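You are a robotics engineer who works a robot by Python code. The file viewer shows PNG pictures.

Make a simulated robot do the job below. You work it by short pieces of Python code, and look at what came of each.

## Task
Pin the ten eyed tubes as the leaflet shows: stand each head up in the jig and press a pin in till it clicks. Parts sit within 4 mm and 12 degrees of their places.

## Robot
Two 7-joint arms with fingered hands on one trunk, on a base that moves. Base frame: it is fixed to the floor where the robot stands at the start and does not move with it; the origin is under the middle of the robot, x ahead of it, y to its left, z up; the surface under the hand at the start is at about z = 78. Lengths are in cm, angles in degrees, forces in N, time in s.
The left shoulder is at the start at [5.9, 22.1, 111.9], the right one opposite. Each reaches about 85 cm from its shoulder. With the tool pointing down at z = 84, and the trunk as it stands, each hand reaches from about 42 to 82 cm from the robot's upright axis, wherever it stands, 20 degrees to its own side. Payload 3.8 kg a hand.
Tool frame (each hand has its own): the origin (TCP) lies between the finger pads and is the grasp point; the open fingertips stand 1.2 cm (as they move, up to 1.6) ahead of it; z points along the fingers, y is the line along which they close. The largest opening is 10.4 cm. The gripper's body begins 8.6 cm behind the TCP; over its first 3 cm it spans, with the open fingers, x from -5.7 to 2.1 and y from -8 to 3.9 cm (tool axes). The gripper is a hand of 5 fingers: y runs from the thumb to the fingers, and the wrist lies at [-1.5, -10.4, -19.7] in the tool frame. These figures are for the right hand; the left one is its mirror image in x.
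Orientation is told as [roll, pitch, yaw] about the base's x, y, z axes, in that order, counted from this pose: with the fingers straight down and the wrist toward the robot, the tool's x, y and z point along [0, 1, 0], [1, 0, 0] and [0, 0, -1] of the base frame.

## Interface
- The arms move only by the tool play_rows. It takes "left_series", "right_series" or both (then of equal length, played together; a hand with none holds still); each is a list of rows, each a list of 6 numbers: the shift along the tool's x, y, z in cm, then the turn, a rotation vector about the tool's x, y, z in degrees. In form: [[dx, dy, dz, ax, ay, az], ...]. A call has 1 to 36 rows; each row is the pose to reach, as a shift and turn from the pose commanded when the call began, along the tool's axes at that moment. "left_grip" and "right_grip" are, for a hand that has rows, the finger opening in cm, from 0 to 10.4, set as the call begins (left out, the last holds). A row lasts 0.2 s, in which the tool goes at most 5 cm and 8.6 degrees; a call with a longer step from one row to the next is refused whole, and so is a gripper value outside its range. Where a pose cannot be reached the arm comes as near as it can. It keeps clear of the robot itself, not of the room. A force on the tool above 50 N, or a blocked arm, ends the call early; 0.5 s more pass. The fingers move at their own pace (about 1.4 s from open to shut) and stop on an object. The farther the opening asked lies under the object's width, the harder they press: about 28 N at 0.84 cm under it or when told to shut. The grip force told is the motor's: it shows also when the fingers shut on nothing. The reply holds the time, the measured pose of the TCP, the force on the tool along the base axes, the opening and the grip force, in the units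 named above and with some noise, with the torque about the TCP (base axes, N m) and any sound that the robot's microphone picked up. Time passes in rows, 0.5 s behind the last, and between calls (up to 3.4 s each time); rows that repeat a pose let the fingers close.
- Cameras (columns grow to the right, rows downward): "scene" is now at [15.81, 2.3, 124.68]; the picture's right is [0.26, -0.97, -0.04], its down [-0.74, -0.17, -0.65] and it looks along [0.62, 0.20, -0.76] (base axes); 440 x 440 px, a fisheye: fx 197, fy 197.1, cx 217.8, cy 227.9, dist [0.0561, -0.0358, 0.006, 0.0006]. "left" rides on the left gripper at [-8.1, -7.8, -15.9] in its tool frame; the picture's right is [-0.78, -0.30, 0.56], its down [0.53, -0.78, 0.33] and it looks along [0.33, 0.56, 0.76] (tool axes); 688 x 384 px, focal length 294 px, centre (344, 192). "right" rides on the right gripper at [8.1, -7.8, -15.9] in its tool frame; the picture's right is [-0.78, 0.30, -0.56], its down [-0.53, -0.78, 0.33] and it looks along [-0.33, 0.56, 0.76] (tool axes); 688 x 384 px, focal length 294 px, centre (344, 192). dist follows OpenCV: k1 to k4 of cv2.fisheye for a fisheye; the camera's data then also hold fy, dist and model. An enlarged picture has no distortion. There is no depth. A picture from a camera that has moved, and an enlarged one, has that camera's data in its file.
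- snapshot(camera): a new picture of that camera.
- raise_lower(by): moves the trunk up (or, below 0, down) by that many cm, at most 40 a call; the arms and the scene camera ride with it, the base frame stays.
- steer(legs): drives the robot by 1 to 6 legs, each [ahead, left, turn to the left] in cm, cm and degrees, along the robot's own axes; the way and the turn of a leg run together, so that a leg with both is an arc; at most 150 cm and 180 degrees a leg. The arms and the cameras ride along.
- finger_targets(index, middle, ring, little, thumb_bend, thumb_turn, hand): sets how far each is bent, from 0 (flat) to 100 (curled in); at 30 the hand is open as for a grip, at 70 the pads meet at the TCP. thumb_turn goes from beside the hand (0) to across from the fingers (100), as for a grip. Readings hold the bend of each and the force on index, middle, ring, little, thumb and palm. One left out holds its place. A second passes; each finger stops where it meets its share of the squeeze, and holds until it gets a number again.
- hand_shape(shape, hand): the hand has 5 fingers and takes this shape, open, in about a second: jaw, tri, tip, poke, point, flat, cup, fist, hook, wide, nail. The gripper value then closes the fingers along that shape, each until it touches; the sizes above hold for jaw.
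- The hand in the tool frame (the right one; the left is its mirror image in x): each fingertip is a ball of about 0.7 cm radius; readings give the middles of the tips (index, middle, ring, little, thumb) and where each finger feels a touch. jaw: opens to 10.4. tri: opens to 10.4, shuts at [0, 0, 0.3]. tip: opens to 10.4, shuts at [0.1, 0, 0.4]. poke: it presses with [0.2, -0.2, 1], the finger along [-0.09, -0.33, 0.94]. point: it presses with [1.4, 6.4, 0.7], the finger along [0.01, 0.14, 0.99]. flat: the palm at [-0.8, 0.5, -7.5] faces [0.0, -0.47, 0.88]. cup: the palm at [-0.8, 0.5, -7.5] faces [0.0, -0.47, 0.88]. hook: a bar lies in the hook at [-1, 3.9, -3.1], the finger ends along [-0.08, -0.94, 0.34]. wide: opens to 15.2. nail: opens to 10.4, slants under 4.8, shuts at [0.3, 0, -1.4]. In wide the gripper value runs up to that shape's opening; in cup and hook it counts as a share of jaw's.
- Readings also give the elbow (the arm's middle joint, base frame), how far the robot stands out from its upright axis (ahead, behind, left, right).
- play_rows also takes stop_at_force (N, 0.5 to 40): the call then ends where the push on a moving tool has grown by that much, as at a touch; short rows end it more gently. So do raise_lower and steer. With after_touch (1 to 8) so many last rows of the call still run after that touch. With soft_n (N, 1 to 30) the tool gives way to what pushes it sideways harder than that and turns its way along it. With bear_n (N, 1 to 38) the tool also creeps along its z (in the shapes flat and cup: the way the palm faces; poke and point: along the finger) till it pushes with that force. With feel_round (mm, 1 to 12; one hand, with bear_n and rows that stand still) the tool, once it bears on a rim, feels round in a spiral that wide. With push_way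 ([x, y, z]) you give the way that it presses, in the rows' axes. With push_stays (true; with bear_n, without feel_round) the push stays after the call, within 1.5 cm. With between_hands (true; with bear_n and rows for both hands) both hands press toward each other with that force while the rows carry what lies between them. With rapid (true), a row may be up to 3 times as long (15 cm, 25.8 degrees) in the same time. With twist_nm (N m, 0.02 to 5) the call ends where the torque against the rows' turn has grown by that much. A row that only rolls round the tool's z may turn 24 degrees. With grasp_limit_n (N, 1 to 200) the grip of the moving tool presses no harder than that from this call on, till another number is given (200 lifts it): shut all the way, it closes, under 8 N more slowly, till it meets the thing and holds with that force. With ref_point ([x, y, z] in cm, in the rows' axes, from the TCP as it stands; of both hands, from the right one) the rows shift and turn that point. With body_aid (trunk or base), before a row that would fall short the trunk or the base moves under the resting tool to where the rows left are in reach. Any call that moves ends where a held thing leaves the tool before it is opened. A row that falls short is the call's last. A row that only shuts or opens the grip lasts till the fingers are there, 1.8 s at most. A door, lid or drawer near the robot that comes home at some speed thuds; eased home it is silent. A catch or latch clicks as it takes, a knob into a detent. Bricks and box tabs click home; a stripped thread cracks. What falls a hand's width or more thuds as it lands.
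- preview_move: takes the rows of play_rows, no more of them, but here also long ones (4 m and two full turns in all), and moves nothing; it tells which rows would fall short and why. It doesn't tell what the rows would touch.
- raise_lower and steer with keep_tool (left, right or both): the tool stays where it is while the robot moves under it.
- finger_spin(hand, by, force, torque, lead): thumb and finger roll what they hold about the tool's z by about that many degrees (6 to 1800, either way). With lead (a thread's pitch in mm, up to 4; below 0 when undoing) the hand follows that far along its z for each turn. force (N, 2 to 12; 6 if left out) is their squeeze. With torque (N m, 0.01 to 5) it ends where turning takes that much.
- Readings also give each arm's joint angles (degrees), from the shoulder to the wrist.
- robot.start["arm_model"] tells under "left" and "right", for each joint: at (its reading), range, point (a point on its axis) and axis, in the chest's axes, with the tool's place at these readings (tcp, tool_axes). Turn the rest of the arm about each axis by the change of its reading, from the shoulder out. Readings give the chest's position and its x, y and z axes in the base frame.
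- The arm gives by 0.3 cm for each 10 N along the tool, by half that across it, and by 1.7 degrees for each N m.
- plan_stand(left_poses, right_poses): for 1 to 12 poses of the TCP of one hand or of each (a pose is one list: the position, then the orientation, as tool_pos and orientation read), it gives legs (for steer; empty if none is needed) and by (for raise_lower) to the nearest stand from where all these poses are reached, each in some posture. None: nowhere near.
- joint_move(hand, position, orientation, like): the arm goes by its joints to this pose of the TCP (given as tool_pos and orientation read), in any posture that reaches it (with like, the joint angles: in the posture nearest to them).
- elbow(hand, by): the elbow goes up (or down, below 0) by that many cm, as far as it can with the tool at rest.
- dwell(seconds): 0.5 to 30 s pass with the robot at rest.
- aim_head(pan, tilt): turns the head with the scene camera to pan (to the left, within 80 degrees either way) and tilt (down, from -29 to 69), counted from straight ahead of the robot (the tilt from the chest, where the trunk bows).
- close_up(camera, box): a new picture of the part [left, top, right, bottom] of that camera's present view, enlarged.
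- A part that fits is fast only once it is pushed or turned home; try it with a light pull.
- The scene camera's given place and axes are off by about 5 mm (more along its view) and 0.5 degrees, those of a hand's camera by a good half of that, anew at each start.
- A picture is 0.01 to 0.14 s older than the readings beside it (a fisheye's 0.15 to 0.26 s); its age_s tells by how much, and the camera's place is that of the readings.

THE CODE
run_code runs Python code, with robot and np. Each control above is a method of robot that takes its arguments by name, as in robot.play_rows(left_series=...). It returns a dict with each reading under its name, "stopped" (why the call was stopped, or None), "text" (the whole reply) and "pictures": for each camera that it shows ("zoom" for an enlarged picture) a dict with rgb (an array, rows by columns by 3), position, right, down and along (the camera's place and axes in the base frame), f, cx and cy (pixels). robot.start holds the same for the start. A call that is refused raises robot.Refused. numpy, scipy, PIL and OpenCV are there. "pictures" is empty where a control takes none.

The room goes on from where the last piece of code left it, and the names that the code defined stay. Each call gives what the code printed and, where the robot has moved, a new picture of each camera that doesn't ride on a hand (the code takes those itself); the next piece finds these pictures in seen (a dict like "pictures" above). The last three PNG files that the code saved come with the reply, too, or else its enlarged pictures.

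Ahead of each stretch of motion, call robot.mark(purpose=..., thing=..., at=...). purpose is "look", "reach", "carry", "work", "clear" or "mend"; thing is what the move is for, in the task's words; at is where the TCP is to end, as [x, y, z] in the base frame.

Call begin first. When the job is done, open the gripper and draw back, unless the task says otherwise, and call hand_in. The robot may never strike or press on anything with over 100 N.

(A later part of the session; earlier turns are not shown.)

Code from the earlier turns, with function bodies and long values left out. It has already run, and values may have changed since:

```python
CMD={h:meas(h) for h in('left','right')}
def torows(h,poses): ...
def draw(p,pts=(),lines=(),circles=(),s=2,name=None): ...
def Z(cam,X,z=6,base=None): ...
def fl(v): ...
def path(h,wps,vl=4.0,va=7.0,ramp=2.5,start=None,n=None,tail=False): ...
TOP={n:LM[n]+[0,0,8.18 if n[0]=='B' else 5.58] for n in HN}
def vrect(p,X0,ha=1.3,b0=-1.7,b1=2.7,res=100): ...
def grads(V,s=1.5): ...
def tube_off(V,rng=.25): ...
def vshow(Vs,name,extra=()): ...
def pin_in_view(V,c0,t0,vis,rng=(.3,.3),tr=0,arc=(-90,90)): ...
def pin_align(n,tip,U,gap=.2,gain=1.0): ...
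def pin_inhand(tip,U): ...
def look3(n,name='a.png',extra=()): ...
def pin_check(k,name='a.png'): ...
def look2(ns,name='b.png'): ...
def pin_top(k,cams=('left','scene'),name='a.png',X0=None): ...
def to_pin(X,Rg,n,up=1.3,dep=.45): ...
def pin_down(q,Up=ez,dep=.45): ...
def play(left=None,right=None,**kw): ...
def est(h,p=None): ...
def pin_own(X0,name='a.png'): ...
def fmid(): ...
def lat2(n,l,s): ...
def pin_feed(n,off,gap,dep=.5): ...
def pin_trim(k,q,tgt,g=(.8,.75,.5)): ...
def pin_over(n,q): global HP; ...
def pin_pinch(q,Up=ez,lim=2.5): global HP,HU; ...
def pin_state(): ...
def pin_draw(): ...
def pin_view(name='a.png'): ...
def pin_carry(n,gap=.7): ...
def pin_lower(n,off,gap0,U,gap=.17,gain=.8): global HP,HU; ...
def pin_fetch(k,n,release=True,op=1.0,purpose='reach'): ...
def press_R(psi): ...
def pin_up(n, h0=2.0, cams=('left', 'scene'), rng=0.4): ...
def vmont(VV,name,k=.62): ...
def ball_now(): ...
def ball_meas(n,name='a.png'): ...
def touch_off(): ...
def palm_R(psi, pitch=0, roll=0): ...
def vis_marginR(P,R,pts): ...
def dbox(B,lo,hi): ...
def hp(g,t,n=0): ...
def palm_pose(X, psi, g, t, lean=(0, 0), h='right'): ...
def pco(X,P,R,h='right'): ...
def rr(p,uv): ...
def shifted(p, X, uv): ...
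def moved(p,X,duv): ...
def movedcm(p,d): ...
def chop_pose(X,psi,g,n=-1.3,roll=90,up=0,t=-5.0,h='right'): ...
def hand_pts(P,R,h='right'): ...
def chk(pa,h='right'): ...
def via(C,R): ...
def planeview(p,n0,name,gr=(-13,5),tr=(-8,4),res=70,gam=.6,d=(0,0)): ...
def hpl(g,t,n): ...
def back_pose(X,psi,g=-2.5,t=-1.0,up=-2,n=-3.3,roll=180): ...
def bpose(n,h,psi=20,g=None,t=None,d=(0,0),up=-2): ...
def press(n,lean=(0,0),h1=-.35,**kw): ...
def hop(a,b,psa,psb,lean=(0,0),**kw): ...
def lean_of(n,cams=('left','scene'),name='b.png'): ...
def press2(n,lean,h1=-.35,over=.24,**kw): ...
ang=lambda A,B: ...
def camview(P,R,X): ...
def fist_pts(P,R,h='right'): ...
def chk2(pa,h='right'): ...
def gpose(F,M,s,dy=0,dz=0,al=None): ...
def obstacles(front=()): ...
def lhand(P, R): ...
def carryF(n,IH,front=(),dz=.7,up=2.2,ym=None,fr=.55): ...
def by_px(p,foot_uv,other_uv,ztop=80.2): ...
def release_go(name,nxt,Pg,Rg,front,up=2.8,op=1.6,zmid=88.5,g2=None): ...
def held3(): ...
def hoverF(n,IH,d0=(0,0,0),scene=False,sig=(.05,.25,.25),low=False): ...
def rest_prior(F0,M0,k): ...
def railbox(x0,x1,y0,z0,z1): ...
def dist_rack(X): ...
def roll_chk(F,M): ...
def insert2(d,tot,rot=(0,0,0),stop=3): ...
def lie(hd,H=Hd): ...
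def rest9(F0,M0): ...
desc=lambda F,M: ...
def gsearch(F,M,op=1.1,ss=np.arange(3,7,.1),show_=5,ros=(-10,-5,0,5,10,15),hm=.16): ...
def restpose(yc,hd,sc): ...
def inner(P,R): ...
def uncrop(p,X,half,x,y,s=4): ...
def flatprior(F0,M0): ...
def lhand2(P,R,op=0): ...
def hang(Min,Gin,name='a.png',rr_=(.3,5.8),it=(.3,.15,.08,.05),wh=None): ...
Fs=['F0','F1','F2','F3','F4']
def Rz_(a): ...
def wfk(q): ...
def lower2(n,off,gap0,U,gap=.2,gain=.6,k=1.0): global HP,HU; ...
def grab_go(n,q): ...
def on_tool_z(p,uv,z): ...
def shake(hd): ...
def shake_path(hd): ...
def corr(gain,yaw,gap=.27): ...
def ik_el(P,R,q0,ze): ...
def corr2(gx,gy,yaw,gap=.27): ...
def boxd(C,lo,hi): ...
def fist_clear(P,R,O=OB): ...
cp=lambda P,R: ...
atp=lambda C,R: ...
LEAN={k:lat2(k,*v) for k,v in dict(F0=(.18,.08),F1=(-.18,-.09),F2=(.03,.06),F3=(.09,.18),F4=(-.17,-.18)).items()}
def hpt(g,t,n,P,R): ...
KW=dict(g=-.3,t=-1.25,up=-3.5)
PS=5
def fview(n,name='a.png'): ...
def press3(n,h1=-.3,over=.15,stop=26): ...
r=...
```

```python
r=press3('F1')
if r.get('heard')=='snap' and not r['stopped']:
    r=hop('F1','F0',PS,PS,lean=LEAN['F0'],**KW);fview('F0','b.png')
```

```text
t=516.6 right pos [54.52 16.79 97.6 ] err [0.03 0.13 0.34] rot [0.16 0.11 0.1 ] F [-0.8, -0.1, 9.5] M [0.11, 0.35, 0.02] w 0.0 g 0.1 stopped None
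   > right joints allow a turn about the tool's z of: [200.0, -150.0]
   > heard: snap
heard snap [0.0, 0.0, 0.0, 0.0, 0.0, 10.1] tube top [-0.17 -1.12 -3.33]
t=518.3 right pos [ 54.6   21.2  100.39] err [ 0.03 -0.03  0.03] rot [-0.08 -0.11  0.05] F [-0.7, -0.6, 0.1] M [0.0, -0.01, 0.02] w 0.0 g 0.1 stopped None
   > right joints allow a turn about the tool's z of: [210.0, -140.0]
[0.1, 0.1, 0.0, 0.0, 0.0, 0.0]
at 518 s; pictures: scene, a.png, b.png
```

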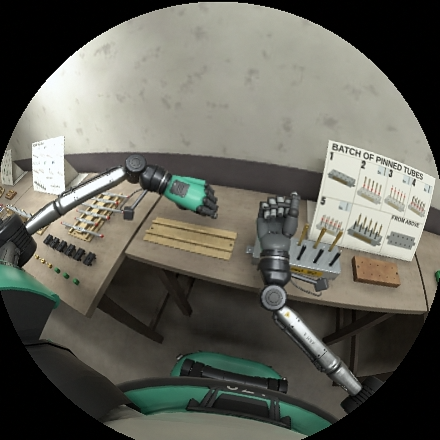

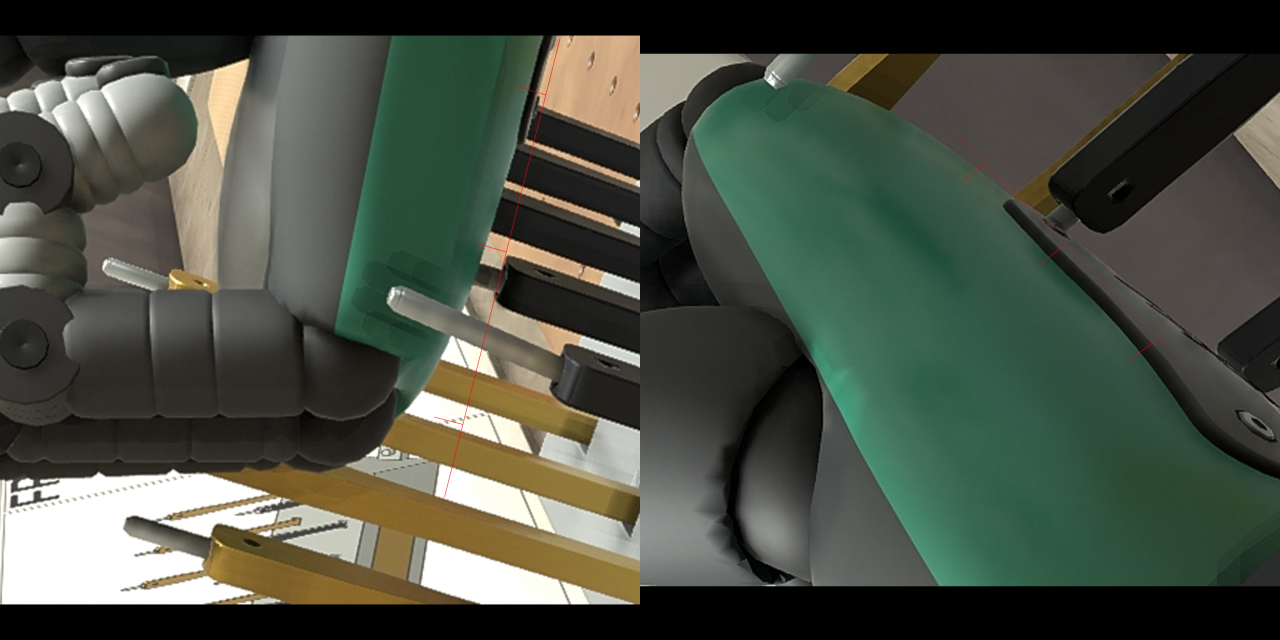

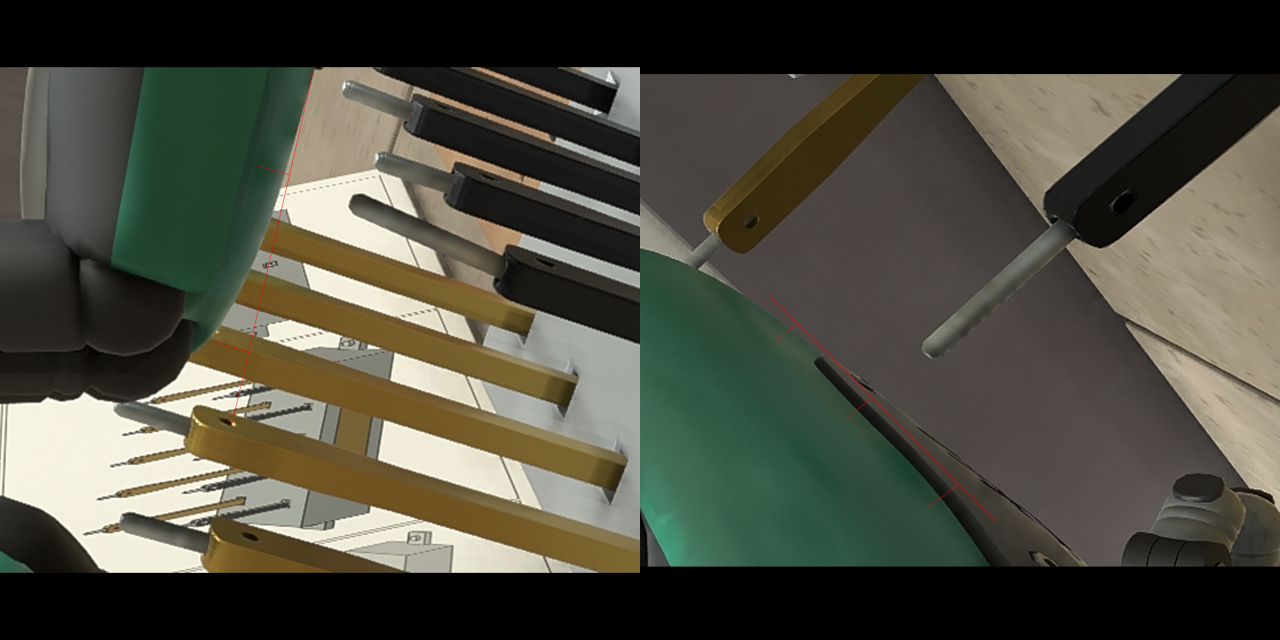

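```python
r=press3('F0')
if r.get('heard')=='snap' and not r['stopped']:
    Pb,Rb=bpose('F0',12,psi=15,d=(-6,-24),**KW)
    pa=path('right',[bpose('F0',2.6,psi=PS,**KW),bpose('F0',6.5,psi=8,d=(-1.5,-2.5),**KW),(Pb,Rb)],vl=4,tail=True)
    t_=robot.preview_move(right_series=torows('right',pa))['text'].split('\n')[0];print(t_,[fist_clear(*p) for p in pa])
    if t_.startswith('every'):
        robot.mark(purpose='clear',thing='pinned tubes',at=fl(Pb))
        r=play(right=pa);print(r.get('heard'))
        Vs=look2(['B0','B1','B2','B3','B4'],'b.png');Vs=look2(Fs,'c.png')
```

```text
t=520.1 right pos [54.8  21.35 98.44] err [-0.08 -0.    1.18] rot [0.65 0.36 0.08] F [-1.5, -2.0, 21.6] M [0.26, 1.04, 0.06] w 0.0 g 0.1 stopped None
   > right joints allow a turn about the tool's z of: [180.0, -140.0]
heard None [0.1, 0.1, 0.0, 0.0, 0.0, 23.1] tube top [-0.25 -1.08 -4.2 ]
at 520 s; pictures: scene, a.png
```

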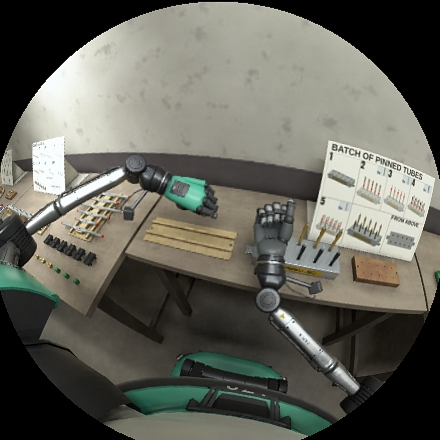

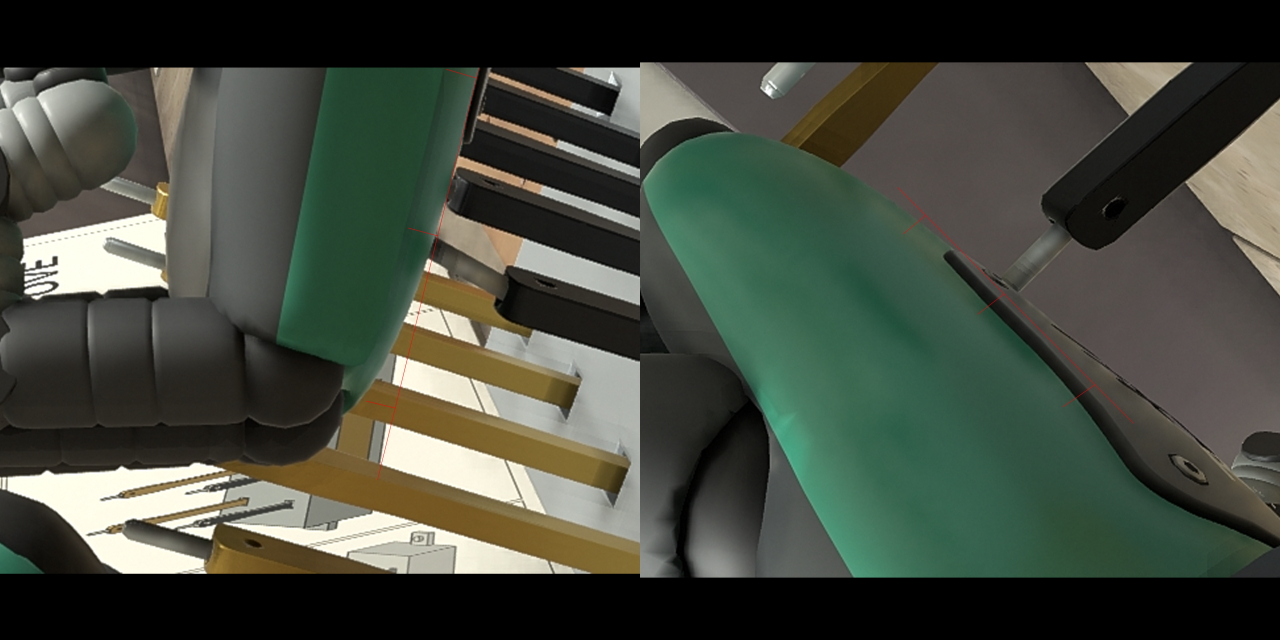

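```python
Vs=[]
for c in ('left','right'):
    V=vrect(Z(c,TOP['F0']+[0,0,.3],6),TOP['F0']);grads(V,2);tube_off(V);V['cam']=c;V['gam']=.6;Vs.append(V);print(c,V['a'].round(2),V['d'].round(2),V['off'])
vshow(Vs,'a.png')
```

```text
left [-0.98 -0.19  0.  ] [ 0.18 -0.95 -0.24] 0.04250000000000026
right [ 0.73 -0.68  0.  ] [ 0.68  0.73 -0.09] 0.010000000000000231
at 520 s; pictures: a.png
```

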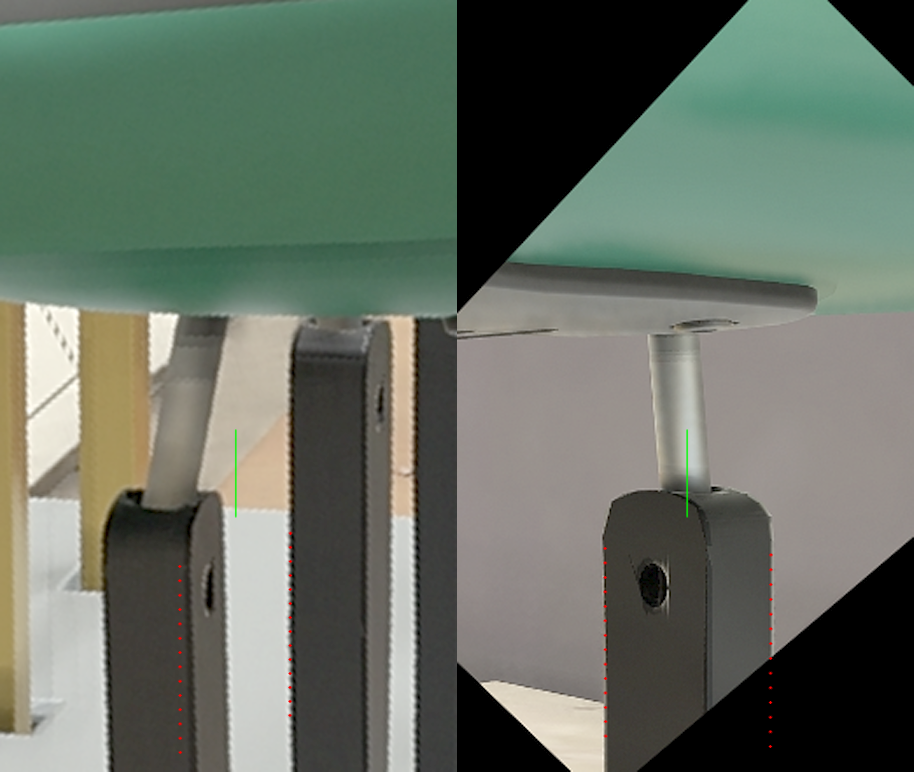

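```python
KW2=dict(g=.1,t=-1.25,up=-4)
Pc,Rc=CMD['right']
pa=[(Pc+[0,0,.7],Rc),(Pc+[0,0,1.7],Rc),(Pc+[0,0,2.5],Rc)]+[bpose('F0',2.55,psi=PS,d=(0,-.05),**KW2),bpose('F0',2.5,psi=PS,d=(-.2,-.12),**KW2),bpose('F0',2.5,psi=PS,d=(-.22,-.13),**KW2)]
robot.mark(purpose='mend',thing='pin in the black tube',at=fl(pa[-1][0]))
r=play(right=pa);print(r.get('heard'))
def lean_view(n):
    Vs=[]
    for c in ('left','right'):
        V=vrect(Z(c,TOP[n]+[0,0,.6],6 if c=='left' else 3.5),TOP[n]);grads(V,2);V['off']=0;V['cam']=c;V['gam']=.6;Vs.append(V);print(c,V['a'].round(2))
    vshow(Vs,'a.png')
lean_view('F0')
```

```text
t=521.5 right pos [ 54.11  21.37 100.13] err [-0.1   0.23  0.08] rot [-0.34 -0.03  0.11] F [-0.5, -0.7, -0.9] M [-0.02, -0.02, -0.01] w 0.0 g 0.1 stopped None
   > right joints allow a turn about the tool's z of: [210.0, -140.0]
   > heard: snap
snap
left [-0.98 -0.19  0.  ]
right [ 0.72 -0.69  0.  ]
at 522 s; pictures: scene, a.png
```

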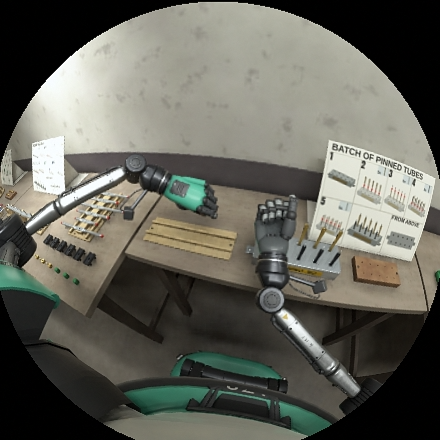

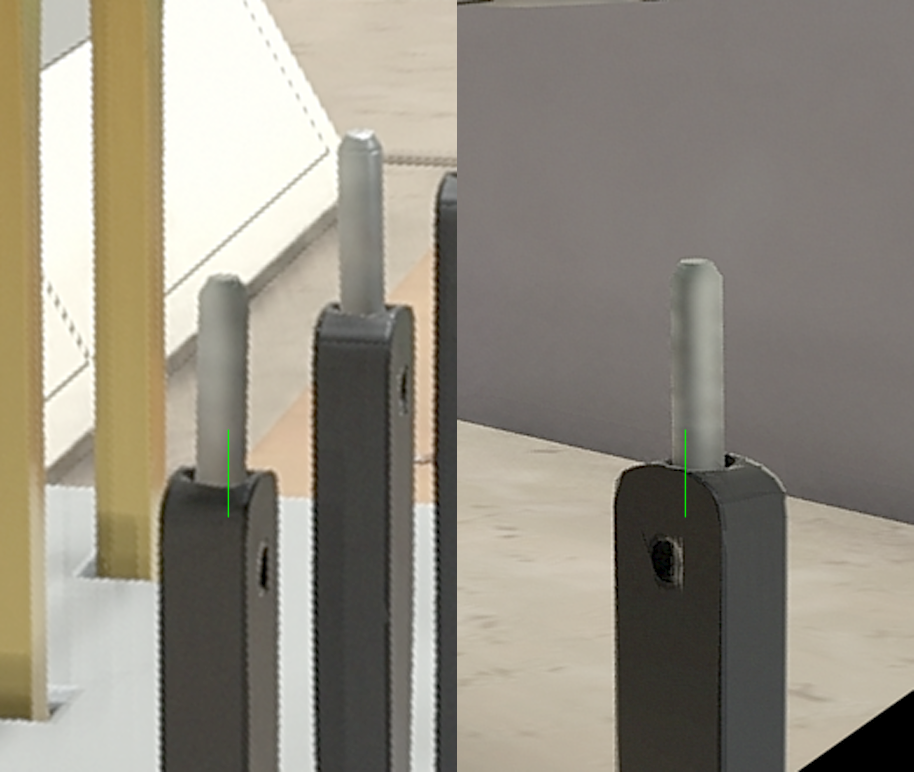

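```python
Pb,Rb=bpose('F0',12,psi=15,d=(-6,-24),**KW)
pa=path('right',[bpose('F0',6.5,psi=8,d=(-1.5,-2.5),**KW),(Pb,Rb)],vl=4,tail=True)
Pl,Rl=CMD['left'];pl_=path('left',[(Pl+[-2,3,6],Rl)],n=len(pa))
t_=robot.preview_move(right_series=torows('right',pa),left_series=torows('left',pl_))['text'].split('\n')[0];print(t_,[fist_clear(*p) for p in pa])
if t_.startswith('every'):
    robot.mark(purpose='clear',thing='pinned tubes',at=fl(Pb))
    r=play(right=pa,left=pl_,left_grip=8);print(r.get('heard'))
    r=robot.hand_shape(shape='jaw',hand='right');ST=r;print(r['right_gripper_width'],r['left_gripper_width'],r['right_tool_pos'],r['left_tool_pos'])
    Vs=look2(['B0','B1','B2','B3','B4'],'a.png');Vs=look2(Fs,'b.png')
    psn=Z('scene',[53,13.7,85],4.2);draw(psn,s=2,name='c.png')
```

```text
right hand would fall short: row 7, 8, 9, 10, 11 (row 7: joint 4 at its end (1 is at the shoulder); short by 1.1 cm and 0.0 degrees; the last pose is in reach with the trunk moved by 5.0 cm; with body_aid the robot looks for a place from which the rows are in reach) [0.9, 1.7, 3.9, 5.7, 7.1, 8.3, 9.3, 9.8, 10.1, 10.1, 10.1]
at 522 s; pictures: scene
```

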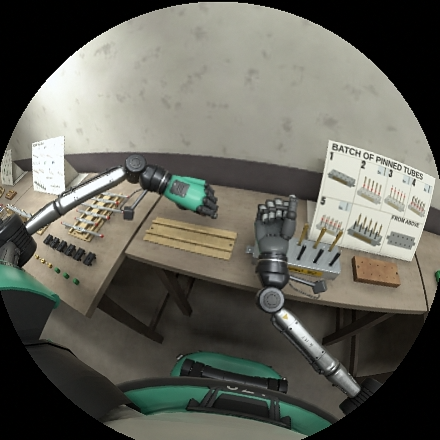

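```python
done=False
for h_,d_,ps_ in ((10,(-2.5,-30),20),(9,(-2,-28),25),(9,(-1,-26),15)):
    Pb,Rb=bpose('F0',h_,psi=ps_,d=d_,**KW)
    pa=path('right',[bpose('F0',6.5,psi=8,d=(-1.2,-2.5),**KW),(Pb,Rb)],vl=4,tail=True)
    pl_=path('left',[(Pl+[-2,3,6],Rl)],n=len(pa))
    t_=robot.preview_move(right_series=torows('right',pa),left_series=torows('left',pl_))['text'].split('\n')[0];print(t_[:120],[fist_clear(*p) for p in pa])
    if t_.startswith('every'): done=True;break
if done:
    robot.mark(purpose='clear',thing='pinned tubes',at=fl(Pb))
    r=play(right=pa,left=pl_,left_grip=8);print(r.get('heard'))
    r=robot.hand_shape(shape='jaw',hand='right');ST=r;print(r['right_gripper_width'],r['left_gripper_width'],r['right_tool_pos'],r['left_tool_pos'],r['right_finger forces'])
    Vs=look2(['B0','B1','B2','B3','B4'],'a.png');Vs=look2(Fs,'b.png')
    psn=Z('scene',[53,13.7,85],4.2);draw(psn,s=2,name='c.png')
```

```text
every row is in reach [1.0, 1.7, 3.6, 4.7, 5.3, 5.7, 6.4, 7.3, 8.5, 9.6, 9.9, 10.0]
t=524.6 left pos [53.37 42.21 93.35] err [-0.28  0.19  0.16] rot [-0.12 -0.35  0.36] F [-0.8, 0.0, 0.1] M [0.02, -0.01, -0.01] w 7.87 g 0.0 stopped None
   > left joints allow a turn about the tool's z of: [120.0, -50.0]
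   > right joints allow a turn about the tool's z of: [110.0, -190.0]
t=524.6 right pos [ 52.61  -7.56 107.62] err [0.08 0.01 0.06] rot [-0.08 -0.03 -0.15] F [-0.4, 0.6, 0.8] M [-0.03, -0.02, -0.01] w 0.0 g 0.1 stopped None
   > left joints allow a turn about the tool's z of: [120.0, -50.0]
   > right joints allow a turn about the tool's z of: [110.0, -190.0]
None
9.31 7.87 [52.62, -7.56, 107.62] [53.37, 42.21, 93.34] [0.0, 0.0, 0.1, 0.1, 0.0, 0.1]
at 539 s; pictures: scene, a.png, b.png, c.png
```

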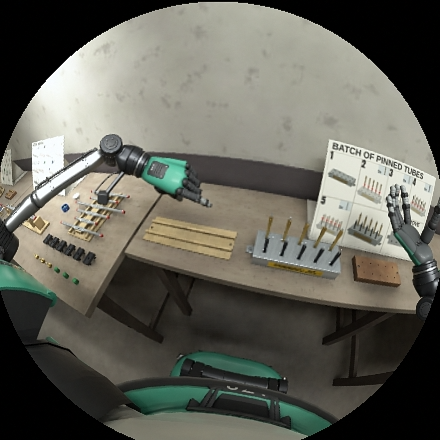

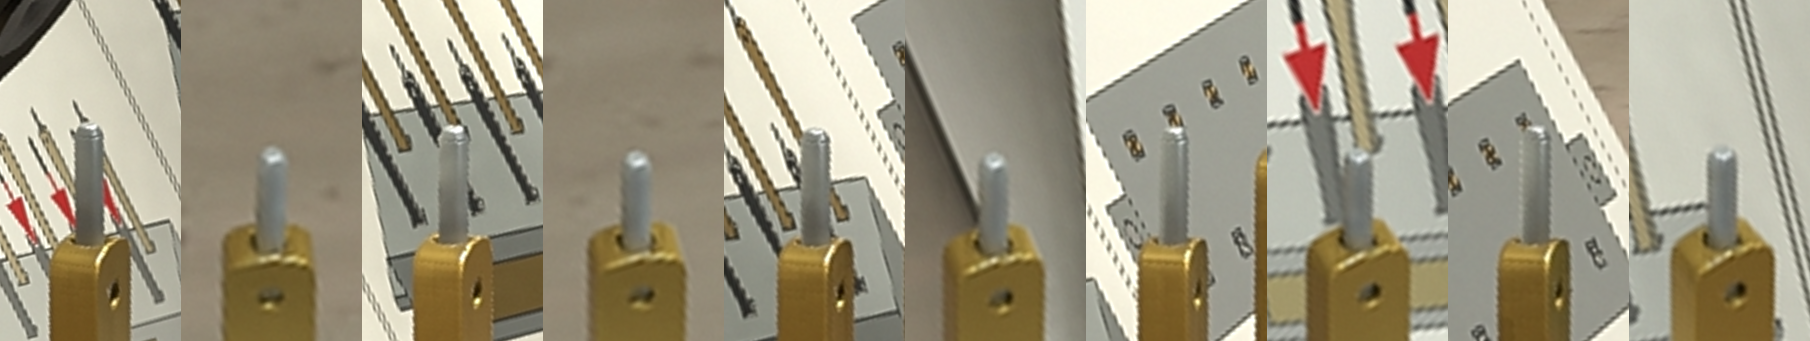

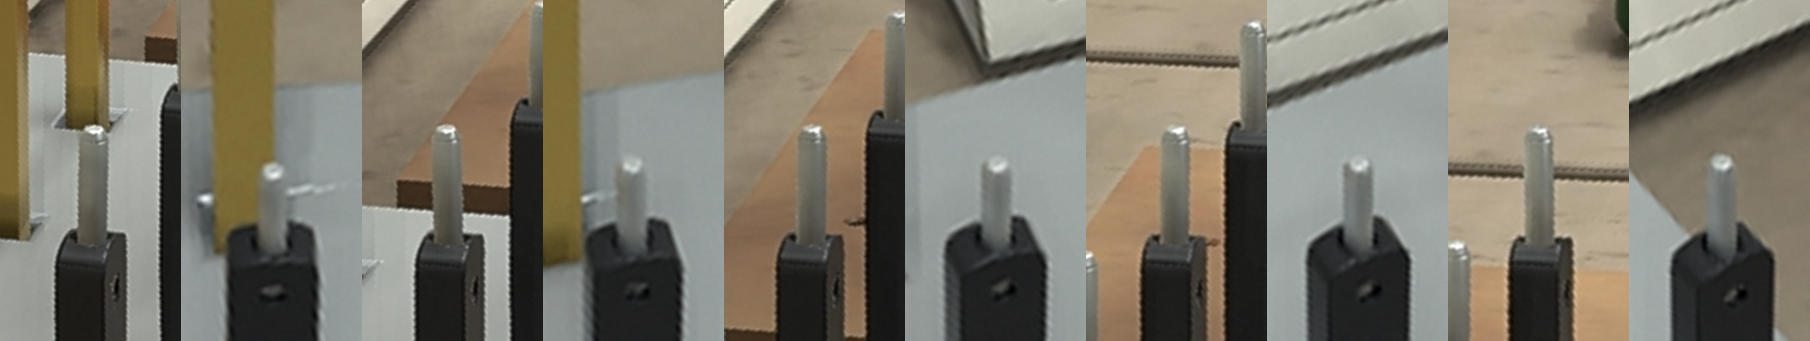

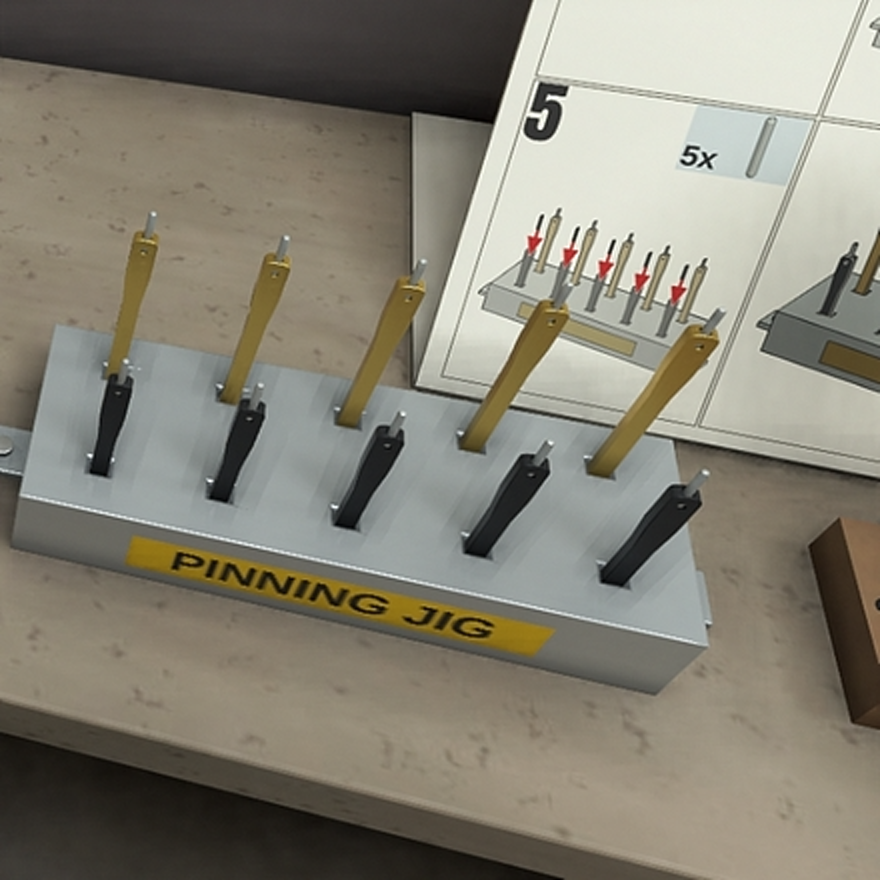

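Request:
hand_in()

```text
Handed in.
```

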